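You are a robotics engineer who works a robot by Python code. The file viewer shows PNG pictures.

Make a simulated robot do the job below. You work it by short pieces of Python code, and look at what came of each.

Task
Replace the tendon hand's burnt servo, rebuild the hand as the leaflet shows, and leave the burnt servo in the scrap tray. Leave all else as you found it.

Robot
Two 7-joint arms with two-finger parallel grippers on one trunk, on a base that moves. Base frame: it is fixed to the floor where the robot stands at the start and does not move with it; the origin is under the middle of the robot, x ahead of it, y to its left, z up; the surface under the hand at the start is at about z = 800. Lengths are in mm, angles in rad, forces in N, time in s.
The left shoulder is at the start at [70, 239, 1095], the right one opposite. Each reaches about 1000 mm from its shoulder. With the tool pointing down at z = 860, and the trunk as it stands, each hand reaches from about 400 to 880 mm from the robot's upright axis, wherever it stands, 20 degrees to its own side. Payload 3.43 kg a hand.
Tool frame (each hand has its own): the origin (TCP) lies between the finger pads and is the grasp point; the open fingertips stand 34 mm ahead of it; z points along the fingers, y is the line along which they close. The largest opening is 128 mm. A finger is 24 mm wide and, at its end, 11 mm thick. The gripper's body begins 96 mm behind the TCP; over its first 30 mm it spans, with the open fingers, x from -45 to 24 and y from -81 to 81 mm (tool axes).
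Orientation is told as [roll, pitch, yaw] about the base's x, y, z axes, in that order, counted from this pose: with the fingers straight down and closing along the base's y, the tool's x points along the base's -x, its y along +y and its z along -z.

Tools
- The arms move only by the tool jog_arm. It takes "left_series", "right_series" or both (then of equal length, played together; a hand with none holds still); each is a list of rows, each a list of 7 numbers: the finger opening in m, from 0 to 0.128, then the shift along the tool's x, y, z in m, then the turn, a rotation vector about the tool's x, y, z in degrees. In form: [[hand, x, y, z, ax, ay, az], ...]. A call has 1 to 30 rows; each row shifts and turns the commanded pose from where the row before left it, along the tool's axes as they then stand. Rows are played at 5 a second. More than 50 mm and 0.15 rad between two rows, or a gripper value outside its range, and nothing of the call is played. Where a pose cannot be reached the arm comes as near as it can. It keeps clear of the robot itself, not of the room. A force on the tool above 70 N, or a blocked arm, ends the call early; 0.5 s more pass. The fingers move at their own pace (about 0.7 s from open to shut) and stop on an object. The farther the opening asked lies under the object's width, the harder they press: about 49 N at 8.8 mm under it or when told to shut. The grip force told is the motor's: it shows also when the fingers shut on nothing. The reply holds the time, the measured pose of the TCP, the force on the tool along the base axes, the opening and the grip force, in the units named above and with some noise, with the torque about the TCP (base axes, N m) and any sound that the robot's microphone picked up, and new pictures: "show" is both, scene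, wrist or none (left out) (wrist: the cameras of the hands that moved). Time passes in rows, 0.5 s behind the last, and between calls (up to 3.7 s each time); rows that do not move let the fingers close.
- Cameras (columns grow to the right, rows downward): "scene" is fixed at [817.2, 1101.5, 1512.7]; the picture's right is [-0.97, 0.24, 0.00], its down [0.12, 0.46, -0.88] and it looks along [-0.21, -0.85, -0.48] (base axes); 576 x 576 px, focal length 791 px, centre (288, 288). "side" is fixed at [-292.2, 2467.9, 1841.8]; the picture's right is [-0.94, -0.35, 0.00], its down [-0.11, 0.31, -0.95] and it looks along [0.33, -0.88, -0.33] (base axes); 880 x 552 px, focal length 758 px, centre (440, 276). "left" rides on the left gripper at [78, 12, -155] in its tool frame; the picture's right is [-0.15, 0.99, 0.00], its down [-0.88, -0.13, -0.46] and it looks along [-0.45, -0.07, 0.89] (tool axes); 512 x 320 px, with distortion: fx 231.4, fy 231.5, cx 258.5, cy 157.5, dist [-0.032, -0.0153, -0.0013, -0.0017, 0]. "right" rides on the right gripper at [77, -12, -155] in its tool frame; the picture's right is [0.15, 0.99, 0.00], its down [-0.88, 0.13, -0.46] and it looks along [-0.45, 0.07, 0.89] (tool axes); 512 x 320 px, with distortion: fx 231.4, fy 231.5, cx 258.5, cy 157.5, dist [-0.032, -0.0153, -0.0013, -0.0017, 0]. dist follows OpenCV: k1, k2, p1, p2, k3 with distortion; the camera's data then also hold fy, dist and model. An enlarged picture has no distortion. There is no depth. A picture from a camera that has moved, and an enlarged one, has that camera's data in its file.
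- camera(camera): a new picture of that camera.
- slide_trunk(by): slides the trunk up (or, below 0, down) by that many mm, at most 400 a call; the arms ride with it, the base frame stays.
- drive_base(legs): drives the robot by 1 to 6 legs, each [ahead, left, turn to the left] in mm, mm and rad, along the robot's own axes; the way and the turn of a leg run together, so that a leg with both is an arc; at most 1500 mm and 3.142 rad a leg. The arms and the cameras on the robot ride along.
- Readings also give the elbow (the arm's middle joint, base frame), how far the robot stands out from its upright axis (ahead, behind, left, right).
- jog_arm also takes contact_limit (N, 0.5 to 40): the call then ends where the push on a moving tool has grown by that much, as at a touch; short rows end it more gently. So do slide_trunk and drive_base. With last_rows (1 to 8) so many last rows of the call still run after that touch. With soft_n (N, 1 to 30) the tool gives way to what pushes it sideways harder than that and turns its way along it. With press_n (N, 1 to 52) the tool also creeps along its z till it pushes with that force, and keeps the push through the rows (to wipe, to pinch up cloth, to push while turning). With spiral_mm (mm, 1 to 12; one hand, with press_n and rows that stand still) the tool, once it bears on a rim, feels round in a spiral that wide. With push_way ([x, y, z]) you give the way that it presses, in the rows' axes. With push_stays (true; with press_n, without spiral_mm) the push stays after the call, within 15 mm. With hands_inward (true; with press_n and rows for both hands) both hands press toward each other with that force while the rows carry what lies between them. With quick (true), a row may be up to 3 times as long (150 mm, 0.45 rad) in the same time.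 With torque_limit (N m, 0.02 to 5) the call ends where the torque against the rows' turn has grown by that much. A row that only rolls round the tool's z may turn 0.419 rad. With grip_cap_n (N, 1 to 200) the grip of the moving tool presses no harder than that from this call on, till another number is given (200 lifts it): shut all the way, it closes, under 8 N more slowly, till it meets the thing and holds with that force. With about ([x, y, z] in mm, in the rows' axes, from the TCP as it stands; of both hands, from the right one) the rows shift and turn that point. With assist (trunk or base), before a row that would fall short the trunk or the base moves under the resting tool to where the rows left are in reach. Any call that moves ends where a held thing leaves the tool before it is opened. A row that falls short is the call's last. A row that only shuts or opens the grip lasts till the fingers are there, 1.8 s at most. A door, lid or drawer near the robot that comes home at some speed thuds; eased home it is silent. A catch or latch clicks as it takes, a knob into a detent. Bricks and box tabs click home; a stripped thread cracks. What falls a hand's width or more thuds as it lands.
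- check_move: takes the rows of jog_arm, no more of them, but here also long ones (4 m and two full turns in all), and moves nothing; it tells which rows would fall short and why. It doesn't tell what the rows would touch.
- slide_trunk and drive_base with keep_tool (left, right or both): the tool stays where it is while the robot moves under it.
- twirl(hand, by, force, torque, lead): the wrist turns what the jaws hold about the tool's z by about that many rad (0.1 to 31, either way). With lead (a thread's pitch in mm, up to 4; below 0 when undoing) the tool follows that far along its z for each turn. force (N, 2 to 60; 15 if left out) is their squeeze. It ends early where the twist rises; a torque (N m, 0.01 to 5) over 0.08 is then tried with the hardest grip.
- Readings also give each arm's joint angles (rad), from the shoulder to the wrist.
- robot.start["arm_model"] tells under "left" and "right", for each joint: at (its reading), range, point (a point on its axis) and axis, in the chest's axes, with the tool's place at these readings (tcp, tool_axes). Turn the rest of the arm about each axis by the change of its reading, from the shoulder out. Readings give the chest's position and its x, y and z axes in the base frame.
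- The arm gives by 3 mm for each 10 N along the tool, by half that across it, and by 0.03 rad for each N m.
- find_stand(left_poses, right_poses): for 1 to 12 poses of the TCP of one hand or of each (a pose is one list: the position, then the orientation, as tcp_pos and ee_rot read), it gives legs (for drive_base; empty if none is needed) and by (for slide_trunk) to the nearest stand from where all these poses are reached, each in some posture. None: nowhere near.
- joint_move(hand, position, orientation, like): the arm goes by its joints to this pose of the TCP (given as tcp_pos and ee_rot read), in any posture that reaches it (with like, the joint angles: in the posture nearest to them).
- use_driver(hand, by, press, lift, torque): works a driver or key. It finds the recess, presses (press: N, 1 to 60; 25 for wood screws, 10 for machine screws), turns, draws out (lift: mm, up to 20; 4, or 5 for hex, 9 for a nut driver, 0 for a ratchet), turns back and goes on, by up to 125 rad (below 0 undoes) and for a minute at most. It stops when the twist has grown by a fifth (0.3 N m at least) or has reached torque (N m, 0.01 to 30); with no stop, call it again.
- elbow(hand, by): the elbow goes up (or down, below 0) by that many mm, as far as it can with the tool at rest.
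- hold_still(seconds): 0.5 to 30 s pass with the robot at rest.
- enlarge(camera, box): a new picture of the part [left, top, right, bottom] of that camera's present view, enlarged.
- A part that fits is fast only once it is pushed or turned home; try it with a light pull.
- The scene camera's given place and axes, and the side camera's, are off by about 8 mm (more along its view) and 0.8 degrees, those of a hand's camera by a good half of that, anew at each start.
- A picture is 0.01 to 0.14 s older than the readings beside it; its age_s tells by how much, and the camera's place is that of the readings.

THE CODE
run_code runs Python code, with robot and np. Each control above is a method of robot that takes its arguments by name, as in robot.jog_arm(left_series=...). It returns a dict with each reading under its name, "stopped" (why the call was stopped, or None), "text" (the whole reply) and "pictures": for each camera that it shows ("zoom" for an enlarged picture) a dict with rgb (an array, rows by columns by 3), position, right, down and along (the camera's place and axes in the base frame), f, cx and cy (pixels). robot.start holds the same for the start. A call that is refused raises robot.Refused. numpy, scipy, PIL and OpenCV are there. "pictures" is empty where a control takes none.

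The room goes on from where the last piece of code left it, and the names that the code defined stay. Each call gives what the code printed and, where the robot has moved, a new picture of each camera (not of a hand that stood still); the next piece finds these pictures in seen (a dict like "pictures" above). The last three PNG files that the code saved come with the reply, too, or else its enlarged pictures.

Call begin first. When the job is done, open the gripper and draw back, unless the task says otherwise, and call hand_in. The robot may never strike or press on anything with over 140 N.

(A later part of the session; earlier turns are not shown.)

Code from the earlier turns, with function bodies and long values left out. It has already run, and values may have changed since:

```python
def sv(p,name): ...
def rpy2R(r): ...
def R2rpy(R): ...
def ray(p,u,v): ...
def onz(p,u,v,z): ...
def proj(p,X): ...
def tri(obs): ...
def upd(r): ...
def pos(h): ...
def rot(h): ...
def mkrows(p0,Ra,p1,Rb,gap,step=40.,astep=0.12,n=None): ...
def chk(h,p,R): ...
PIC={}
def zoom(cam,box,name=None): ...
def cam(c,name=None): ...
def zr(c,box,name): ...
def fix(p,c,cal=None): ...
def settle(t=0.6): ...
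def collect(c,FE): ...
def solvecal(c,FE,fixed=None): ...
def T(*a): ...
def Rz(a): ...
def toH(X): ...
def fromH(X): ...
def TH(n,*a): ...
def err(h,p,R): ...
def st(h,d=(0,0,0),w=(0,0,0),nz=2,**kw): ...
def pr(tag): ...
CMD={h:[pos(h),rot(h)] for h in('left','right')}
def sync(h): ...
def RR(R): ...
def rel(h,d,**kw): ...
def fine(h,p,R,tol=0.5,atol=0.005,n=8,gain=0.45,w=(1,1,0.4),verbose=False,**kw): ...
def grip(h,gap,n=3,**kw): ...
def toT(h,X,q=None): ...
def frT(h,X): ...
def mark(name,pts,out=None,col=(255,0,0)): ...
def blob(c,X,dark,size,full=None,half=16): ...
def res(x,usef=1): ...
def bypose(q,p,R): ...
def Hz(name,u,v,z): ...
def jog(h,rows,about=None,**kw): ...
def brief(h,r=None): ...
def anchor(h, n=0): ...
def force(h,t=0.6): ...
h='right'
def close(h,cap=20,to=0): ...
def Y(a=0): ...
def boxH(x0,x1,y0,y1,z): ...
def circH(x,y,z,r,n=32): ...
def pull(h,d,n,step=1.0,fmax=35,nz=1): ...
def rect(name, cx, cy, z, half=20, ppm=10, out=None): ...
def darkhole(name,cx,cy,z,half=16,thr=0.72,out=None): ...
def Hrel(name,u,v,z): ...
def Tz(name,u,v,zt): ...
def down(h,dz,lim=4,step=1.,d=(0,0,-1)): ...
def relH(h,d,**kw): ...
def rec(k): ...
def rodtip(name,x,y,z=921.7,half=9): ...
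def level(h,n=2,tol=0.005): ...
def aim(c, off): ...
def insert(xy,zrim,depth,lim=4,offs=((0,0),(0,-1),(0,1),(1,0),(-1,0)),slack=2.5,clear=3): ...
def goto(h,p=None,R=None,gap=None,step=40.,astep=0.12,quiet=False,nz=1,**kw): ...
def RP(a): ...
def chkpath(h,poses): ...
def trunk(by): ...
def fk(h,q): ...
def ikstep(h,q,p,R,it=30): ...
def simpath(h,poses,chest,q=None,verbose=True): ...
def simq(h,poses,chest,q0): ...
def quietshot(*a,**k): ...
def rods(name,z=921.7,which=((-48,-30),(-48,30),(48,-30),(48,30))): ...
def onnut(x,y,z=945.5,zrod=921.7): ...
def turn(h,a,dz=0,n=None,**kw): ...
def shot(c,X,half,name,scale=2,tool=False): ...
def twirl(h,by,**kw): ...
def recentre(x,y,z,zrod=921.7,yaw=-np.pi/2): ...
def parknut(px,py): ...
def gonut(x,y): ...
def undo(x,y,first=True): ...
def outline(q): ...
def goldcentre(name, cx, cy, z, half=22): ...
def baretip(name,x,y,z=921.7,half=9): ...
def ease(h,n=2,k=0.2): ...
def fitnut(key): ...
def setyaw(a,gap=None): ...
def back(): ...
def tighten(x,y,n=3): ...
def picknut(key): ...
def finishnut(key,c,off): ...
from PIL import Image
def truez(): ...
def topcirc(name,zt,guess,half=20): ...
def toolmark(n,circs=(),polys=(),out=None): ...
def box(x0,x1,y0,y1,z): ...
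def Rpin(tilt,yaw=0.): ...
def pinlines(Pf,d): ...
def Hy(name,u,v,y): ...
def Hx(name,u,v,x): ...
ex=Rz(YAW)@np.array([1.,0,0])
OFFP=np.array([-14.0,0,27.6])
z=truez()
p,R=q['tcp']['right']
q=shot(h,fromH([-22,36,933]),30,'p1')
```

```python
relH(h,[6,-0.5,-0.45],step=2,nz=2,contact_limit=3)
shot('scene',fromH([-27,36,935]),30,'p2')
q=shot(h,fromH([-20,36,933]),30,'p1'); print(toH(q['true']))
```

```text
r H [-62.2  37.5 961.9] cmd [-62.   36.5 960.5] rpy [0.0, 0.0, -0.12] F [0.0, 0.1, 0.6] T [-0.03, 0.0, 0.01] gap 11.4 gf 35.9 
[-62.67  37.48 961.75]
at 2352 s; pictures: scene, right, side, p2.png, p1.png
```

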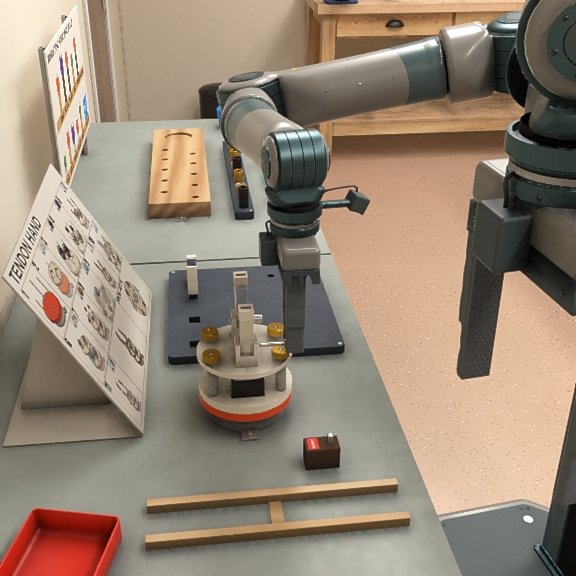

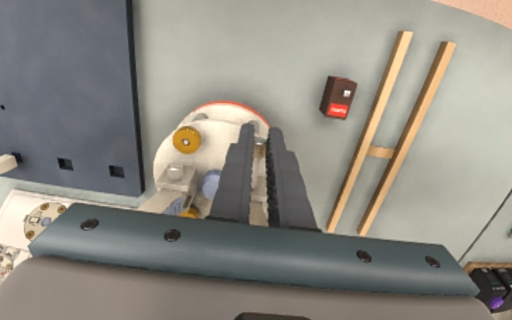

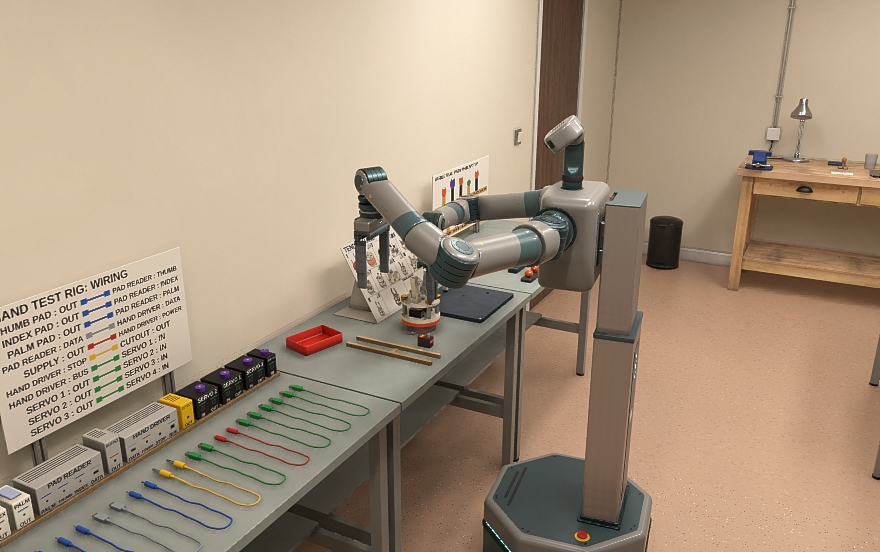

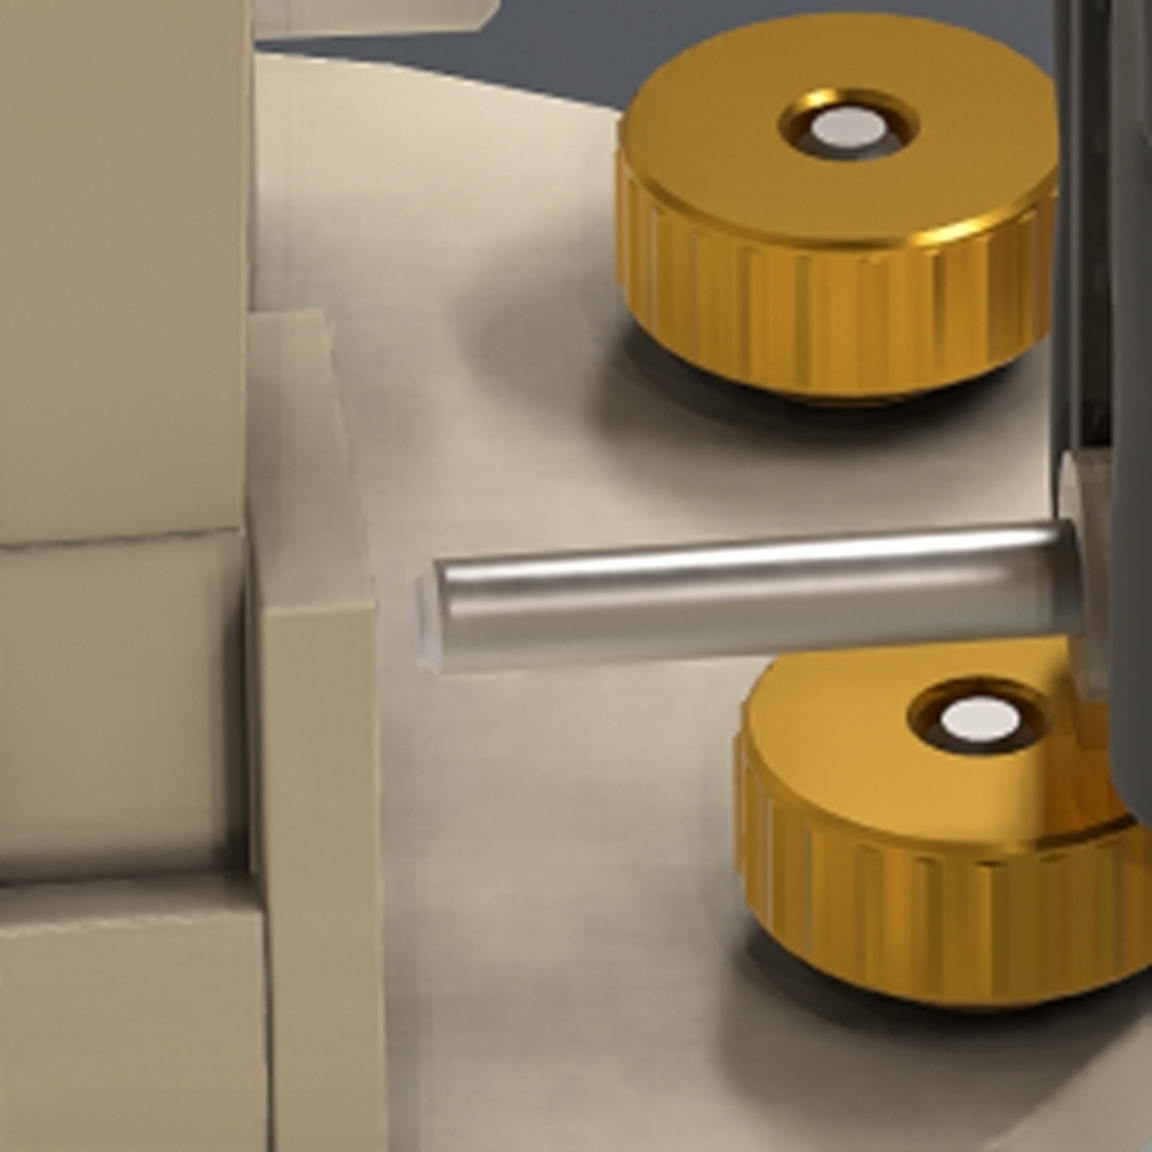

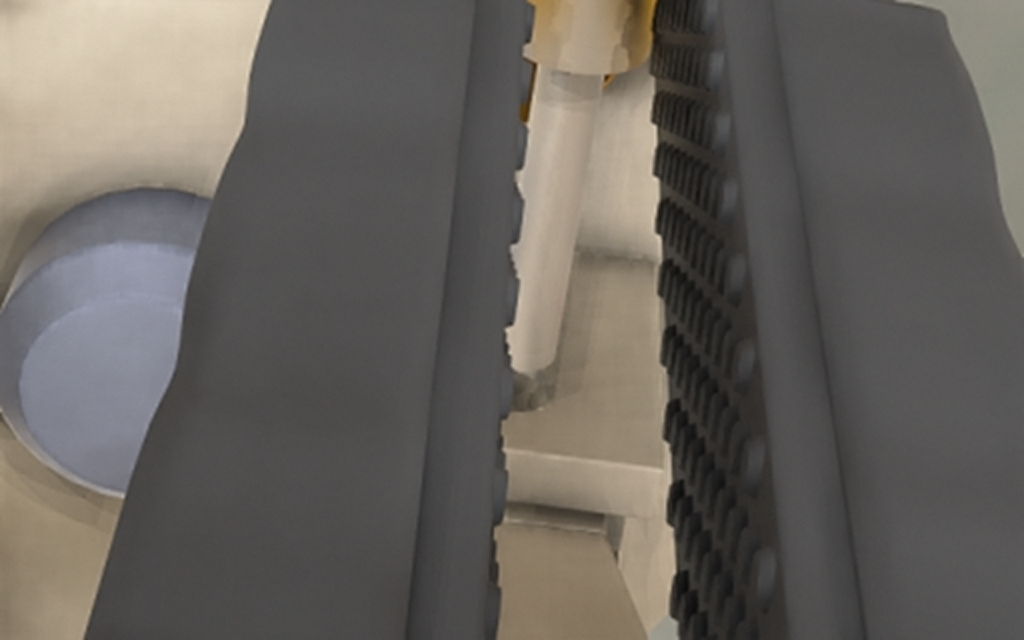

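```python
print('now',Hy('p2',441,615,36),Hy('p2',1058,578,36))
relH(h,[0,0,-0.15],quiet=True)
pull(h,ex,14,1.0,fmax=5,nz=1)
```

```text
now [-19.37  36.   934.02] [-51.22  36.   933.88]
0 H [-61.5  35.9 961.5] cmd [-61.   36.5 960.4] F(H) [ 0.4  0.  -0.8] T [ 0.03  0.04 -0.01] gap 11.4
1 H [-59.3  35.9 961.5] cmd [-60.   36.5 960.4] F(H) [-0.4  0.2 -0.6] T [ 0.    0.   -0.01] gap 11.4
2 H [-61.4  36.2 961. ] cmd [-59.   36.5 960.4] F(H) [-0.1  1.4  0. ] T [0.02 0.   0.03] gap 11.4
3 H [-59.   36.6 961. ] cmd [-58.   36.5 960.4] F(H) [-0.8  0.1 -0.3] T [ 0.01 -0.04  0.02] gap 11.4
4 H [-57.5  37.4 960.7] cmd [-57.   36.5 960.4] F(H) [ 0.8  0.4 -0.4] T [-0.03  0.04 -0.03] gap 11.4
5 H [-57.   37.1 961.2] cmd [-56.   36.5 960.4] F(H) [ 0.1 -0.3  0. ] T [0.02 0.   0.02] gap 11.4
6 H [-55.7  37.5 962.2] cmd [-55.   36.5 960.4] F(H) [-0.3 -0.2  0.1] T [-0.02  0.01 -0.04] gap 11.4
7 H [-55.8  38.  960.5] cmd [-54.   36.5 960.4] F(H) [-0.2 -0.  -0.8] T [0.01 0.03 0.01] gap 11.4
8 H [-55.7  38.  960.6] cmd [-53.   36.5 960.4] F(H) [-0.5 -0.8  0. ] T [-0.04  0.04 -0.03] gap 11.4
9 H [-53.4  38.2 960.8] cmd [-52.   36.5 960.4] F(H) [ 0.7 -0.1 -0.2] T [-0.03  0.03 -0.01] gap 11.4
10 H [-52.5  36.9 961.1] cmd [-51.   36.5 960.4] F(H) [ 0.5 -0.5 -0.3] T [-0.02  0.01  0.  ] gap 11.4
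11 H [-51.1  36.7 961.7] cmd [-50.   36.5 960.4] F(H) [ 0.6 -0.3 -0.1] T [0.03 0.05 0.  ] gap 11.4
12 H [-51.   36.7 961.8] cmd [-49.   36.5 960.4] F(H) [-0.2 -0.2  0.5] T [-0.01  0.01  0.  ] gap 11.4
13 H [-49.7  36.5 961.2] cmd [-48.   36.5 960.4] F(H) [-0.7  0.3 -0.2] T [0.03 0.02 0.03] gap 11.4
at 2360 s; pictures: scene, right, side
```

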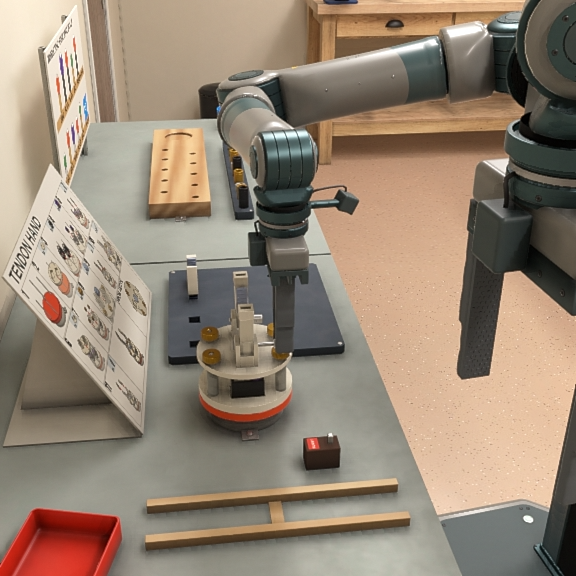

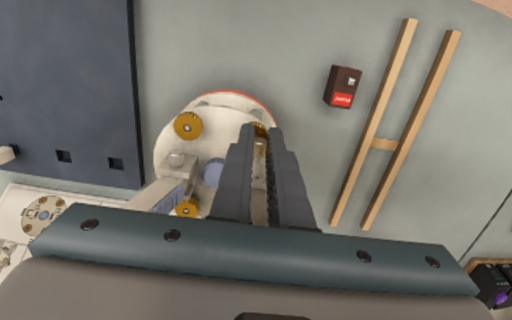

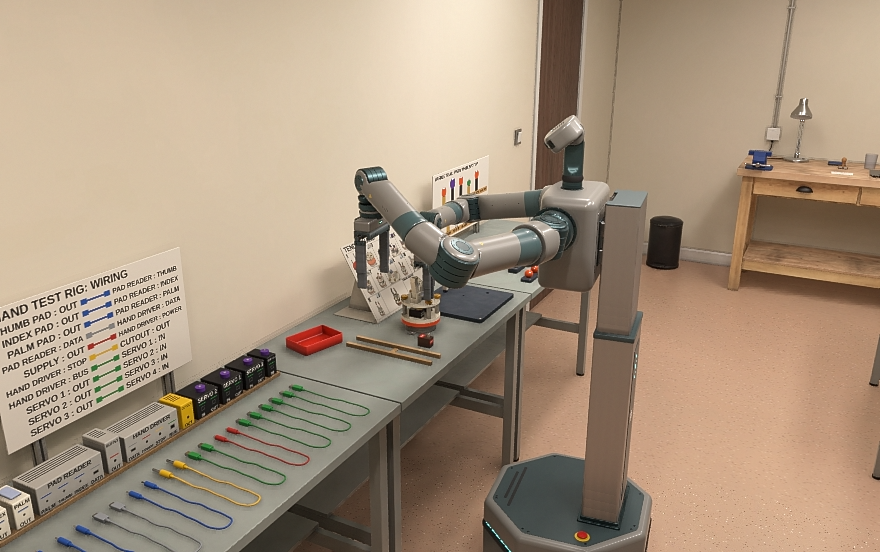

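```python
pull(h,ex,20,1.5,fmax=7,nz=1)
q=shot(h,fromH([-20,36,933]),30,'p1'); print(toH(q['true']))
shot('scene',fromH([-5,36,935]),35,'p2')
```

```text
0 H [-47.8  36.4 961.9] cmd [-46.5  36.5 960.4] F(H) [-0.7  0.4 -0.3] T [0.01 0.01 0.  ] gap 11.4
1 H [-44.8  36.4 961.9] cmd [-45.   36.5 960.4] F(H) [ 0.8  0.5 -1.2] T [0.01 0.   0.01] gap 11.4
2 H [-45.   36.6 961.7] cmd [-43.5  36.5 960.4] F(H) [ 0.3  0.3 -0.5] T [ 0.03  0.01 -0.02] gap 11.4
3 H [-43.2  36.1 962. ] cmd [-42.   36.5 960.4] F(H) [ 0.6  1.5 -0.1] T [ 0.01  0.03 -0.02] gap 11.4
4 H [-42.3  36.  961.2] cmd [-40.5  36.5 960.4] F(H) [ 0.2 -0.8  0.1] T [ 0.    0.05 -0.02] gap 11.4
5 H [-40.3  36.4 961. ] cmd [-39.   36.5 960.4] F(H) [ 0.7 -0.5 -0.7] T [ 0.02 -0.05 -0.01] gap 11.4
6 H [-36.9  37.  961.1] cmd [-37.5  36.5 960.4] F(H) [-0.8  0.2  0.4] T [-0.03 -0.    0.04] gap 11.4
7 H [-37.   36.2 960.4] cmd [-36.   36.5 960.4] F(H) [-0.5  1.4 -2. ] T [0.02 0.07 0.02] gap 11.4
8 H [-34.6  36.4 962.5] cmd [-34.5  36.5 960.4] F(H) [ 0.2  1.2 -1. ] T [0.05 0.05 0.02] gap 11.4
9 H [-32.   35.2 962.2] cmd [-33.   36.5 960.4] F(H) [-0.7  0.2 -0.7] T [ 0.01 -0.01 -0.04] gap 11.4
10 H [-32.   37.  961.4] cmd [-31.5  36.5 960.4] F(H) [-0.6 -0.7 -0.4] T [-0.01 -0.03 -0.01] gap 11.4
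11 H [-31.1  36.1 961.3] cmd [-30.   36.5 960.4] F(H) [-0.8  0.4 -0.3] T [ 0.02 -0.03  0.02] gap 11.4
12 H [-29.8  36.9 960.8] cmd [-28.5  36.5 960.4] F(H) [-0.2  1.  -0.4] T [-0.03 -0.    0.03] gap 11.4
13 H [-28.4  36.8 961.4] cmd [-27.   36.5 960.4] F(H) [ 0.2 -0.2 -0.5] T [ 0.   -0.01  0.  ] gap 11.4
14 H [-26.6  36.1 962.3] cmd [-25.5  36.5 960.4] F(H) [-0.1 -0.7 -0.7] T [ 0.   -0.02  0.03] gap 11.4
15 H [-26.1  34.4 962.2] cmd [-24.   36.5 960.4] F(H) [-2.7 -0.1 -0.7] T [ 0.06  0.09 -0.01] gap 11.4
16 H [-26.   34.4 962.3] cmd [-22.5  36.5 960.4] F(H) [-6.7  0.  -0.5] T [0.04 0.17 0.  ] gap 11.4
17 H [-25.9  34.5 962.3] cmd [-21.   36.5 960.4] F(H) [-9.1 -0.9  0.5] T [-0.04  0.23 -0.05] gap 11.4
halt
[-25.9   34.82 962.41]
at 2369 s; pictures: scene, right, side, p1.png, p2.png
```

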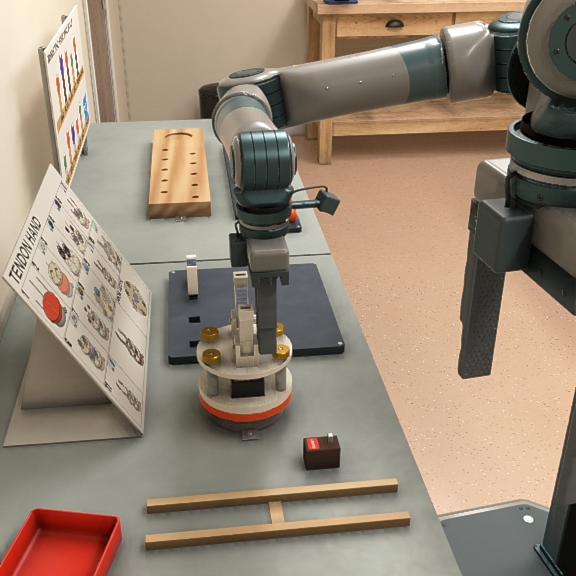

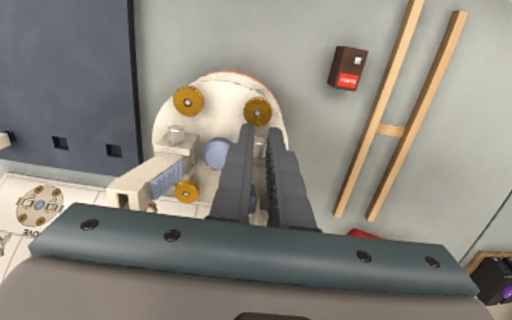

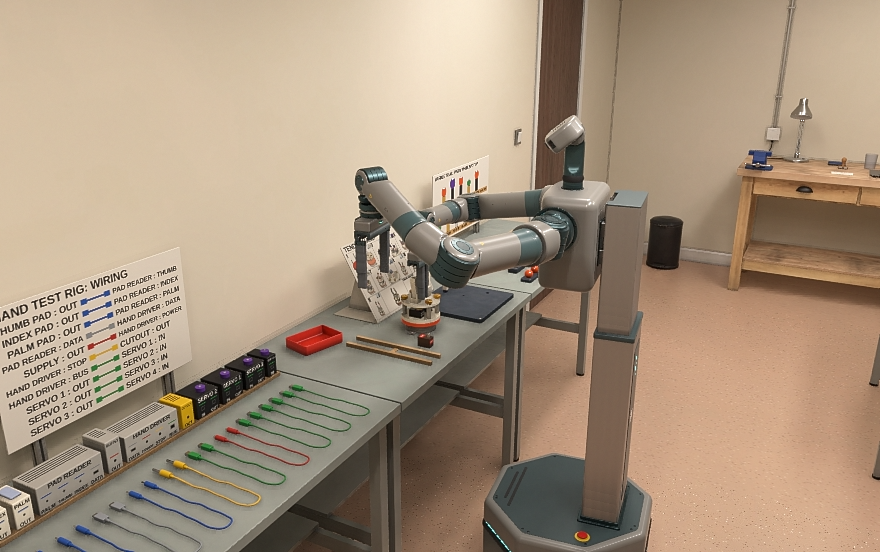

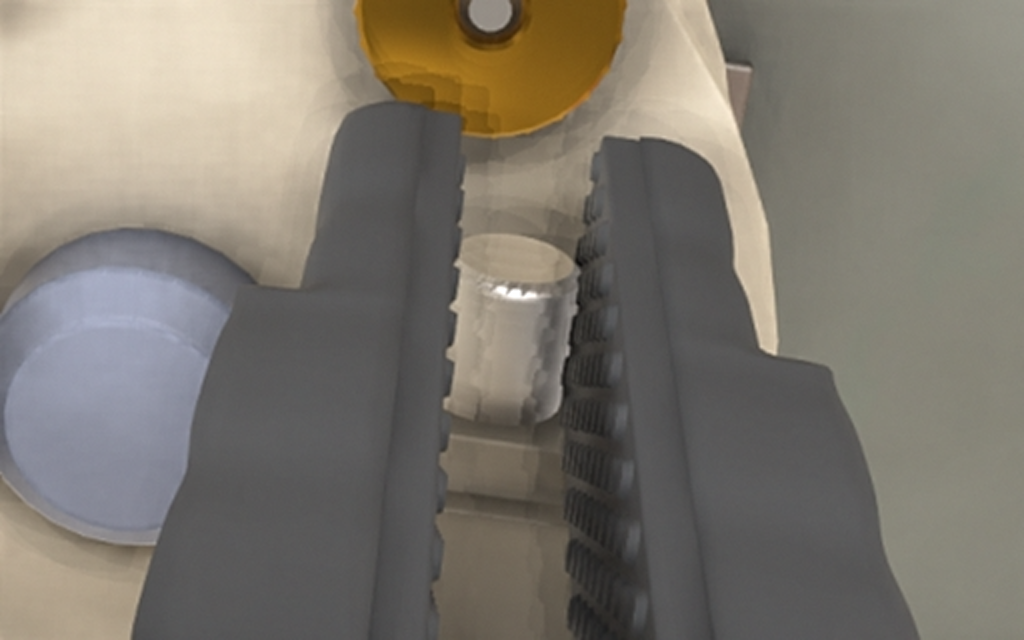

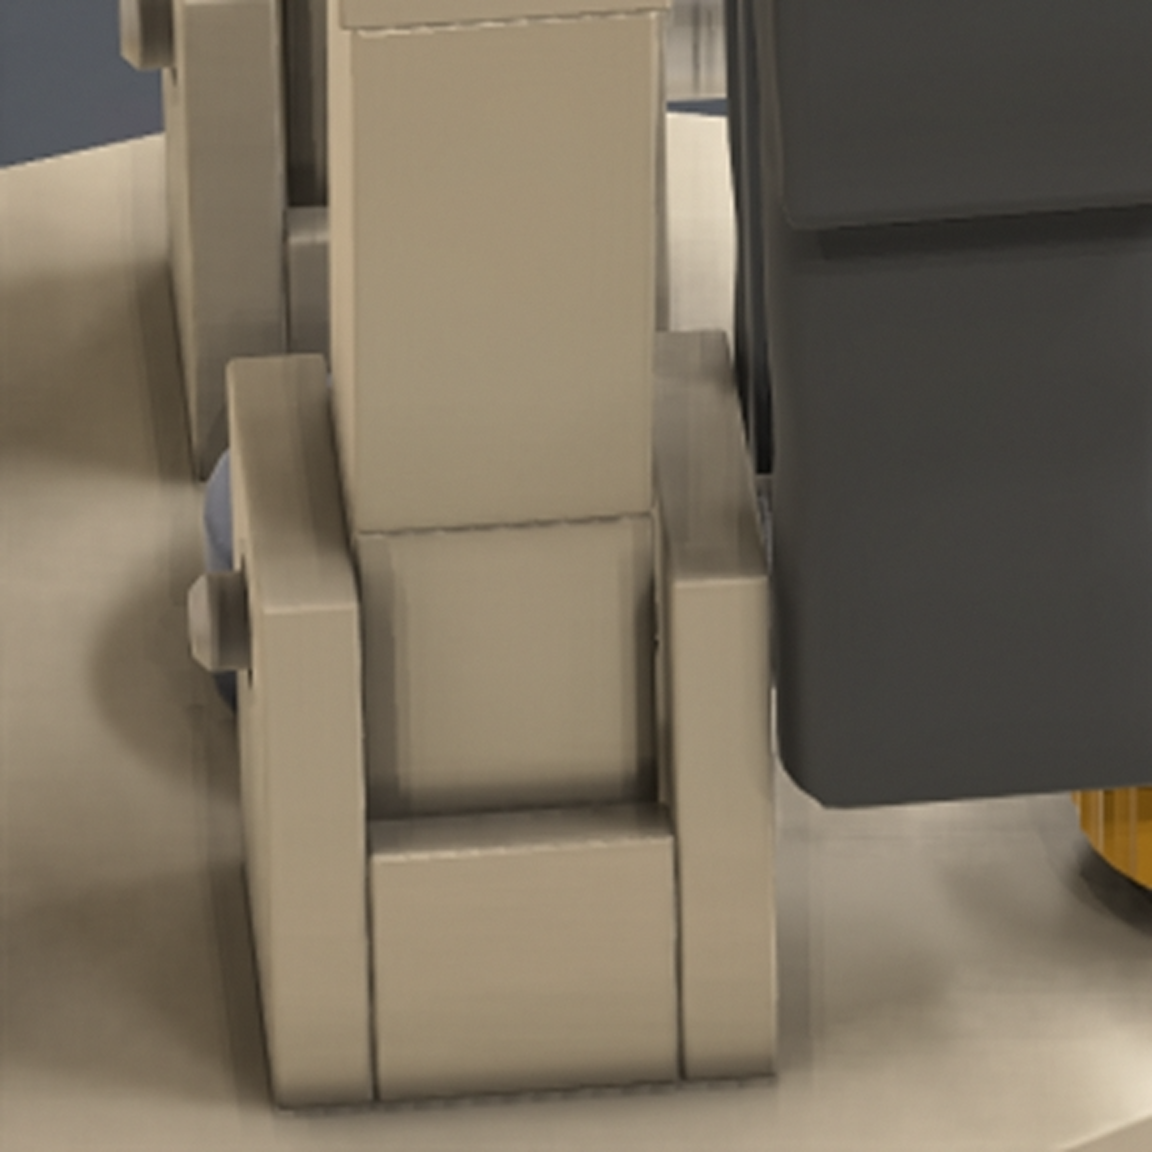

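```python
relH(h,[-4.3,0,0],nz=2); print(force(h))
grip(h,24,4)
relH(h,[-3,0,0],quiet=True)
relH(h,[-15,0,35],step=5,contact_limit=4,nz=2)
shot('scene',fromH([-10,0,940]),50,'p2')
goto(h,fromH([-60,36,1060]),quiet=True,gap=36)
goto(h,fromH([-40,-200,1060]),quiet=True)
setyaw(-np.pi/2,36)
goto(h,fromH([66,-394,1000]),Y(-np.pi/2),quiet=True)
goto(h,fromH([66,-394,920]),step=15,nz=2); print(level(h))
q=shot(h,fromH([66,-394,845]),45,'p1'); print(toH(q['true']))
Image.fromarray(PIC['ref_tipR25']['rgb']).save('r1.png')
```

```text
r H [-26.1  34.5 962.2] cmd [-25.3  36.5 960.4] rpy [0.0, 0.002, -0.12] F [-1.8, 0.4, 0.4] T [-0.04, 0.0, 0.0] gap 11.4 gf 36.0 
[-0.5   0.22 -0.21]
r H [-25.9  36.1 960.9] cmd [-25.3  36.5 960.4] rpy [0.0, 0.001, -0.112] F [-0.3, -0.2, -0.4] T [-0.01, 0.01, 0.02] gap 24.5 gf 0.1 
r H [-44.5  36.5 996.1] cmd [-43.3  36.5 995.4] rpy [-0.001, 0.0, -0.111] F [-0.7, -1.1, -0.5] T [-0.03, -0.01, -0.03] gap 24.5 gf 0.0 
r H [  65.8 -393.9  920.9] cmd [  66. -394.  920.] rpy [0.0, -0.002, -1.68] F [-1.0, -0.2, -0.4] T [0.0, 0.02, 0.03] gap 35.6 gf 0.1 
[ 0. -0.  0.]
[  65.76 -394.37  921.53]
at 2386 s; pictures: scene, right, side, p2.png, p1.png, r1.png
```

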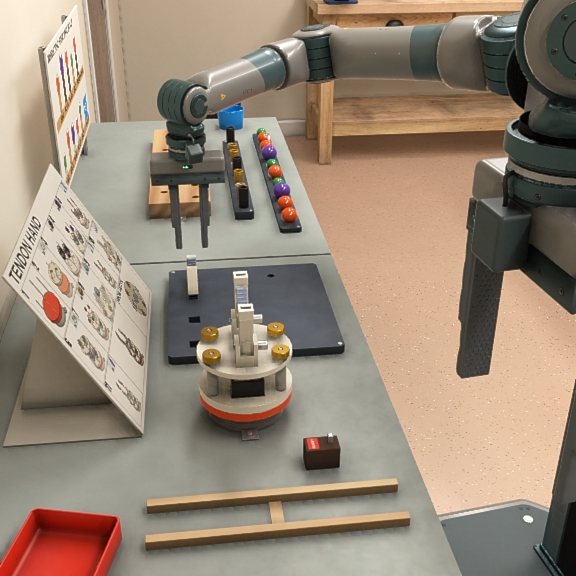

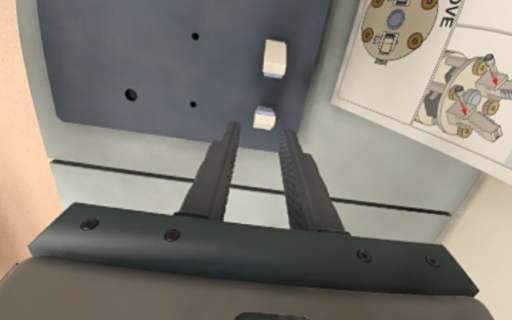

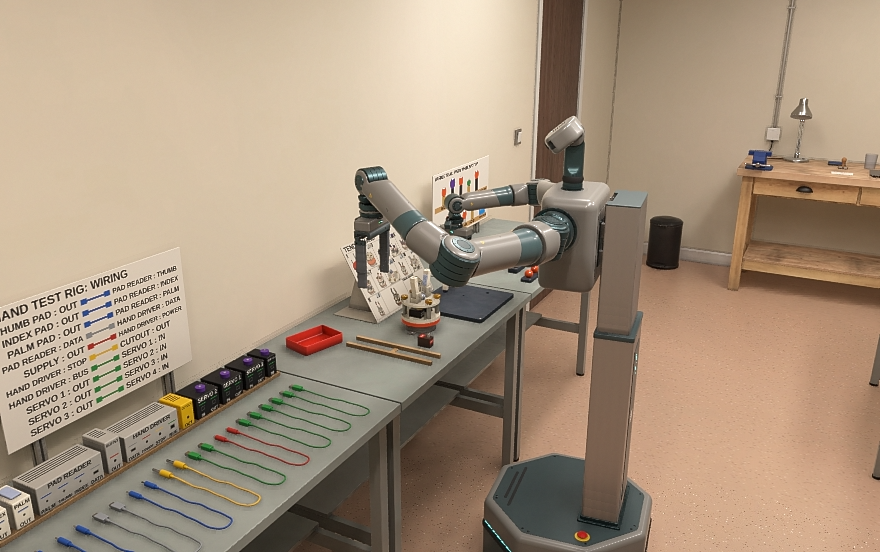

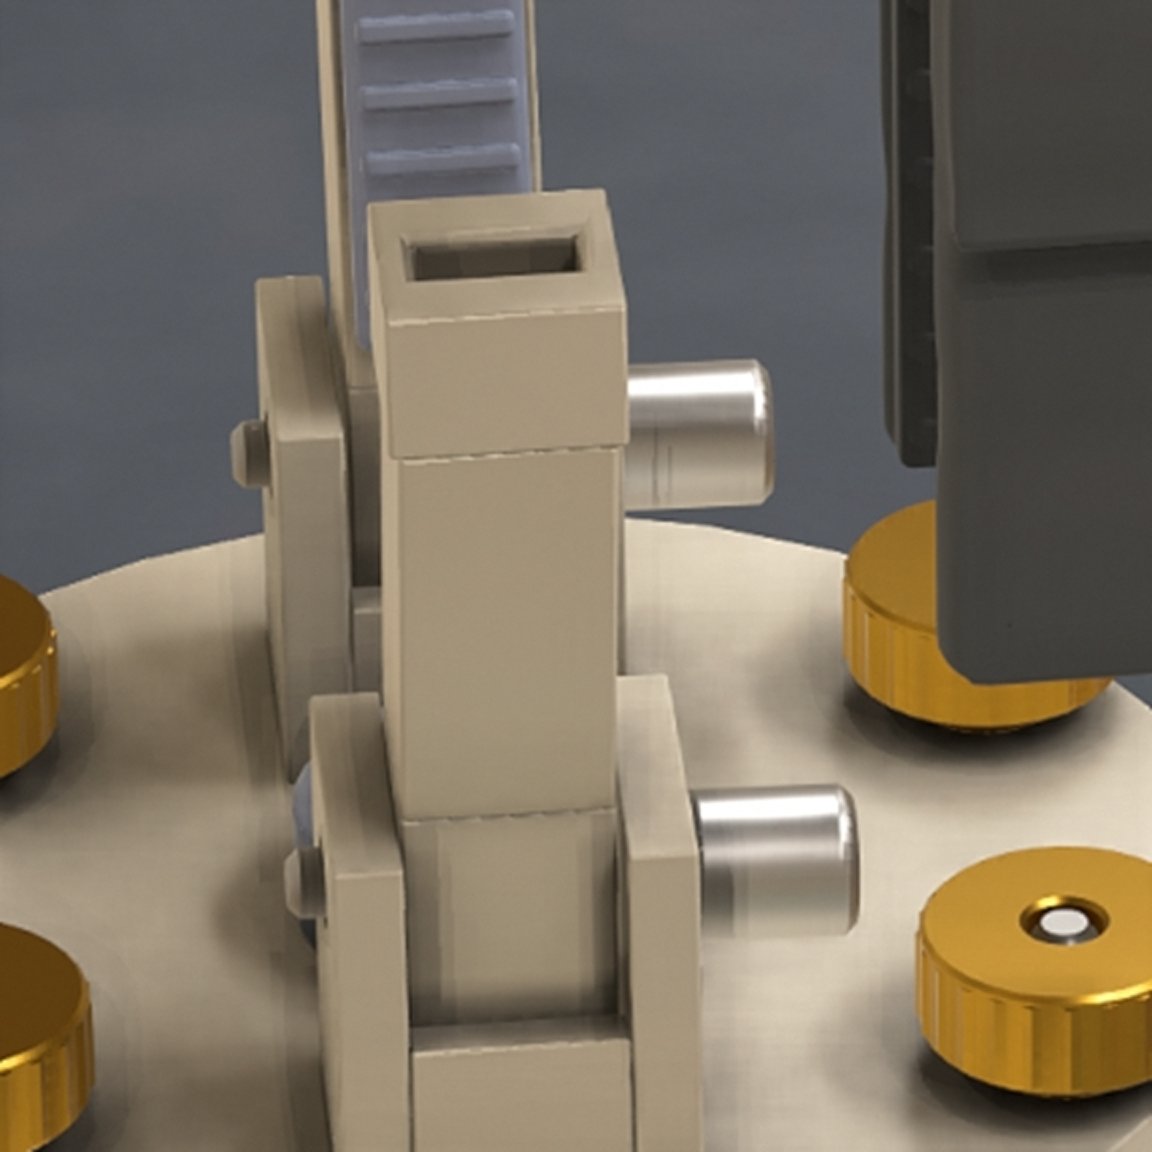

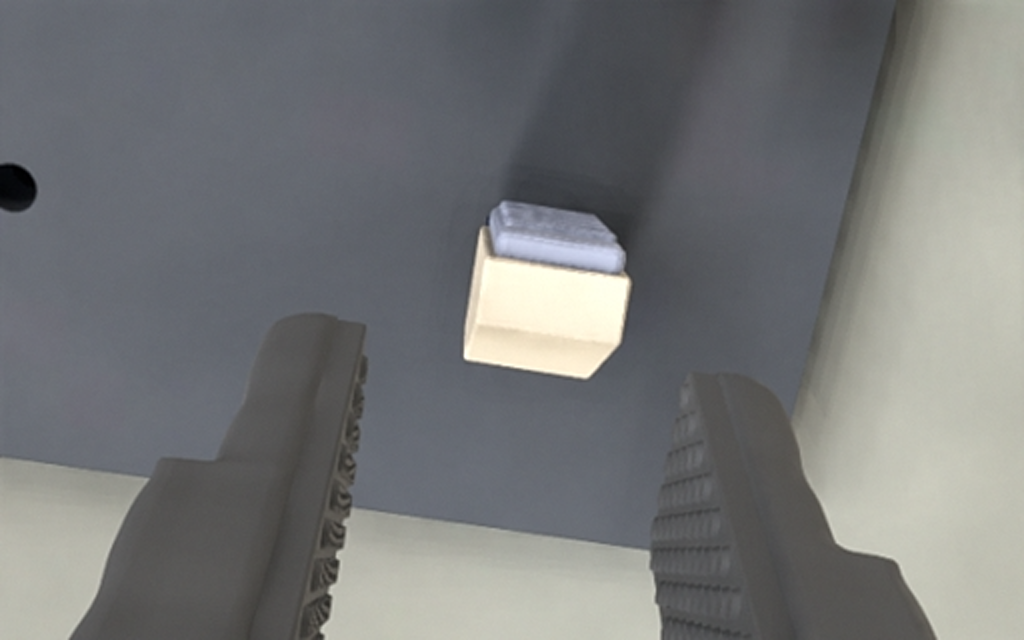

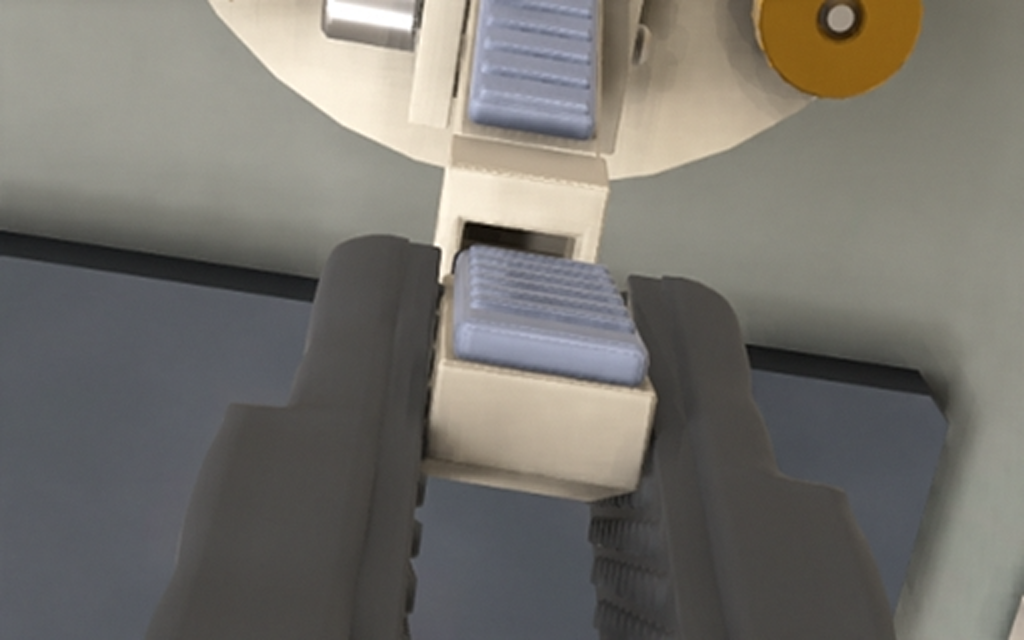

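```python
refR=np.array([Tz('ref_tipR25',u,v,-7) for u,v in [(442,363),(656,392),(640,487),(428,457)]]); print(refR.round(1))
P=np.array([Hz('p1',u,v,872.4) for u,v in [(490,256),(631,277),(620,344),(477,323)]]); print(P.round(1))
xy=aim(P.mean(0),refR.mean(0)); print(xy)
goto(h,fromH([*xy,920]),quiet=True)
goto(h,fromH([*xy,870]),step=6,contact_limit=3,nz=2)
z=truez(); rel(h,[0,0,865.4-z],step=3,contact_limit=3,nz=2)
q=shot(h,[5,0,20],35,'p1',tool=True); print(toH(q['true']))
toolmark('p1',polys=[refR])
Image.fromarray(PIC['ref_tipR']['rgb']).save('r1.png')
Image.fromarray(PIC['ref_tipR_mat']['rgb']).save('r2.png')
```

```text
[[16.6 -9.1 -7. ]
 [16.7  8.3 -7. ]
 [ 8.2  8.6 -7. ]
 [ 8.2 -9.1 -7. ]]
[[  60.2 -376.5  872.4]
 [  77.4 -376.5  872.4]
 [  77.6 -385.1  872.4]
 [  59.8 -385.1  872.4]]
[  69.02 -393.24]
r H [  67.7 -393.6  871.8] cmd [  69.  -393.2  870. ] rpy [-0.001, -0.001, -1.689] F [-0.1, 0.5, -0.3] T [0.01, -0.01, 0.02] gap 35.6 gf 0.1 
r H [  67.7 -393.9  865.4] cmd [  69.  -393.2  864. ] rpy [0.001, -0.001, -1.689] F [0.2, 0.4, -0.6] T [0.01, 0.01, 0.0] gap 35.6 gf 0.1 
[  68.06 -393.06  866.25]
at 2390 s; pictures: scene, right, side, p1.png, r1.png, r2.png
```

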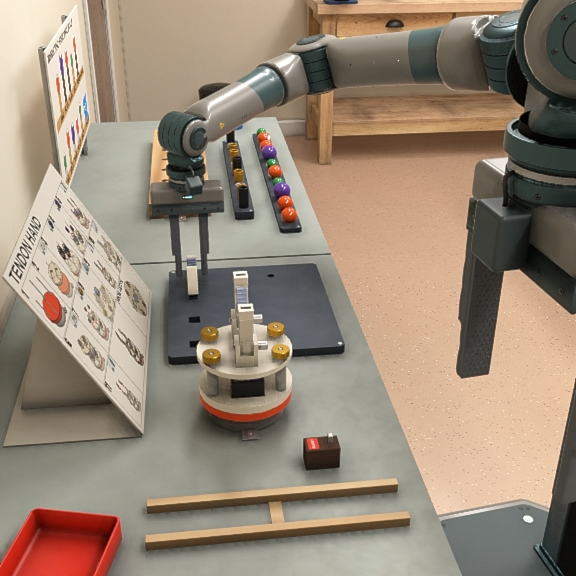

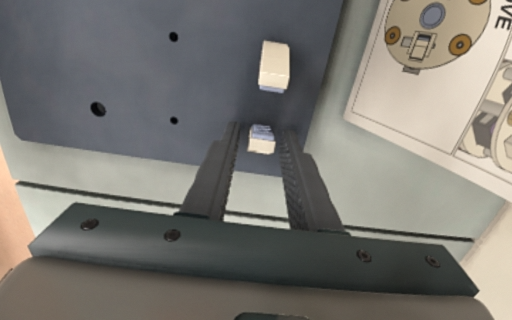

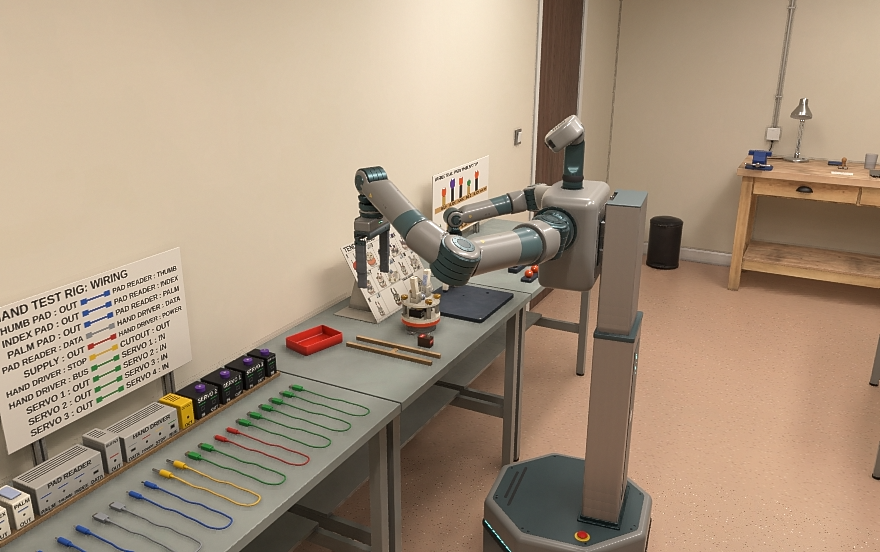

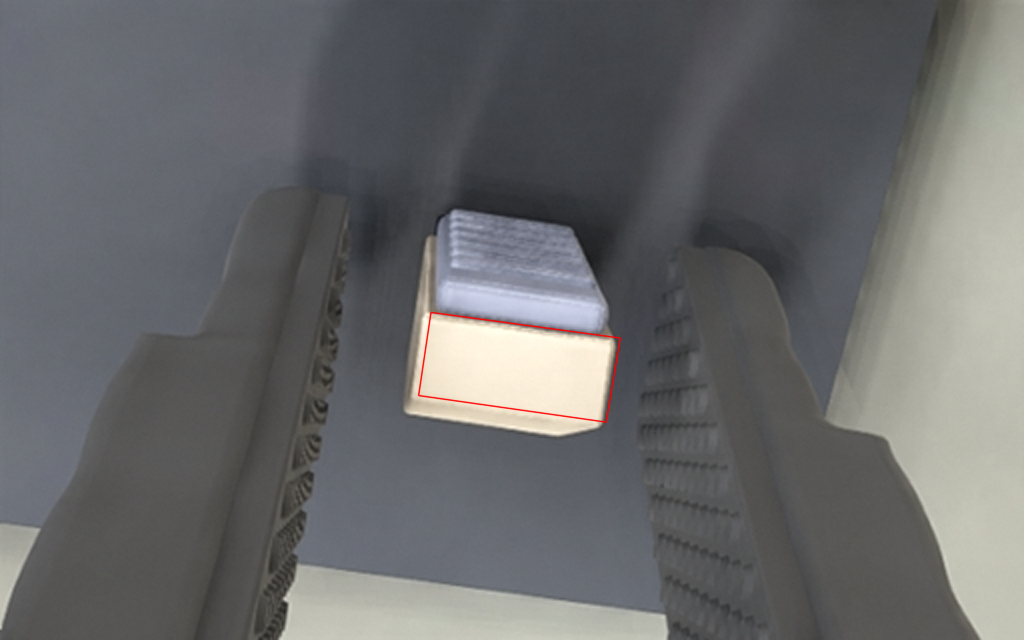

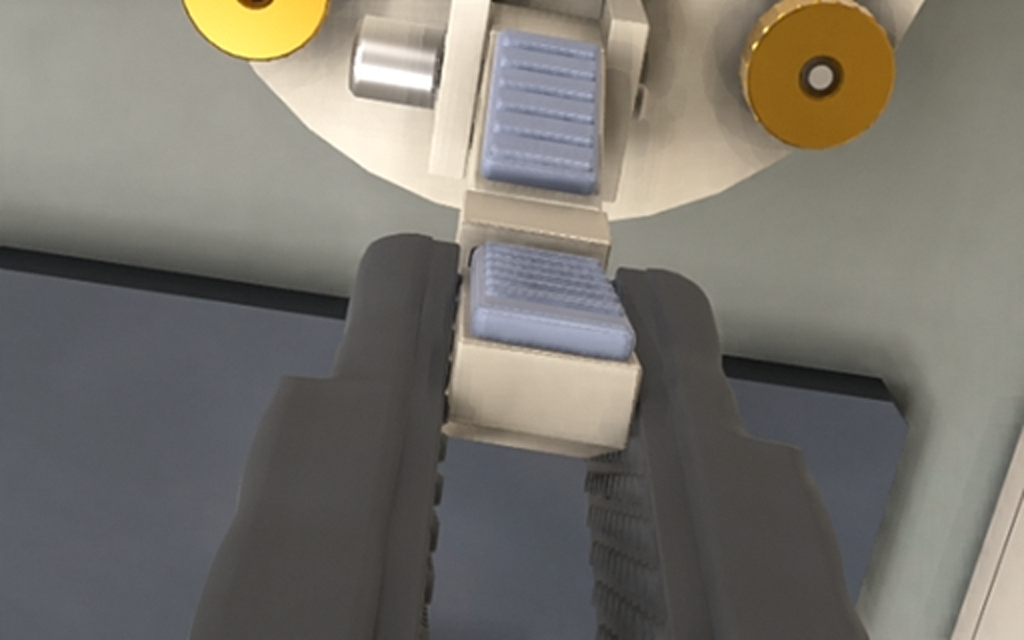

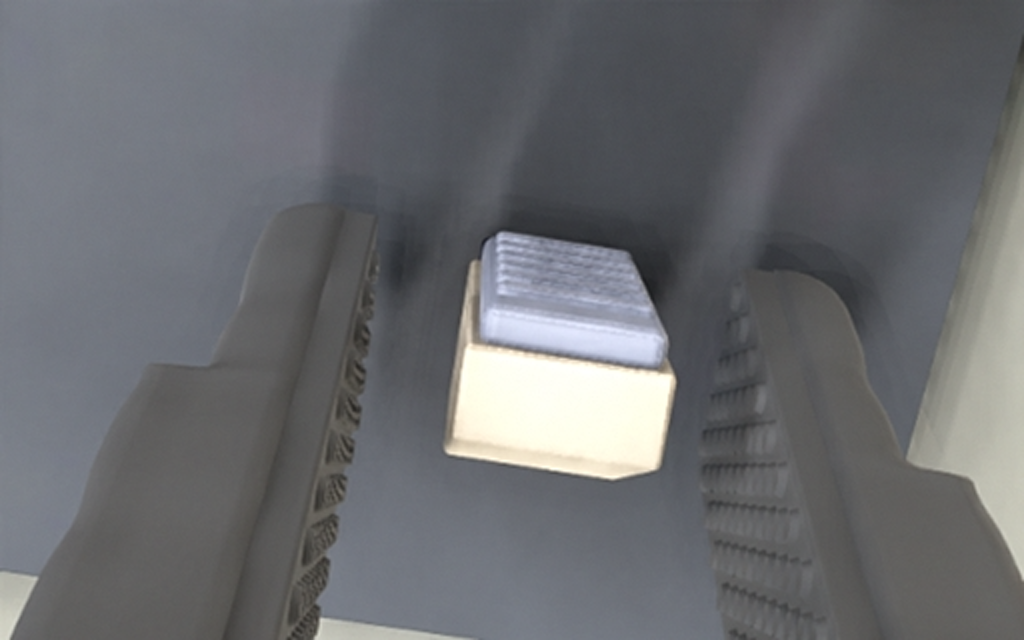

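```python
relH(h,[-0.5,0,-0.3],nz=2,quiet=True)
close(h,40); print(ease(h))
pull(h,[0,0,1],6,2.0,fmax=12)
rel(h,[0,0,75],step=12,nz=2)
q=shot(h,[5,0,20],35,'p1',tool=True); toolmark('p1',polys=[refR])
shot('scene',frT(h,[0,0,35]),35,'p2')
```

```text
r H [  68.4 -392.6  864.7] cmd [  68.5 -393.2  863.7] rpy [-0.002, 0.003, -1.692] F [0.0, -1.3, -0.1] T [-0.06, 0.02, 0.03] gap 16.9 gf 34.0 
[-0.25  0.09 -0.29]
0 H [  68.  -393.7  866.2] cmd [  68.5 -393.5  865.7] F(H) [0.1 0.4 0.6] T [-0.02  0.03 -0.03] gap 16.9
1 H [  68.1 -393.   868.1] cmd [  68.5 -393.5  867.7] F(H) [-0.4 -1.2  0.1] T [-0.07  0.   -0.01] gap 16.9
2 H [  68.6 -393.3  870.4] cmd [  68.5 -393.5  869.7] F(H) [ 0.  -1.1 -0.1] T [-0.06  0.    0.02] gap 16.9
3 H [  67.3 -393.9  872.4] cmd [  68.5 -393.5  871.7] F(H) [-0.1 -0.9  0.5] T [-0.05 -0.03 -0.01] gap 16.9
4 H [  69.7 -393.9  874.1] cmd [  68.5 -393.5  873.7] F(H) [-0.2 -1.  -1.2] T [-0.05 -0.01  0.02] gap 16.9
5 H [  69.1 -392.6  874.1] cmd [  68.5 -393.5  875.7] F(H) [ 0.1 -1.3 -0.4] T [-0.07 -0.03 -0.01] gap 16.9
r H [  68.3 -394.9  952.7] cmd [  68.5 -393.5  950.7] rpy [0.0, 0.003, -1.689] F [-0.5, 0.1, 0.3] T [0.0, 0.02, 0.03] gap 16.9 gf 33.9
at 2400 s; pictures: scene, right, side, p1.png, p2.png
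```

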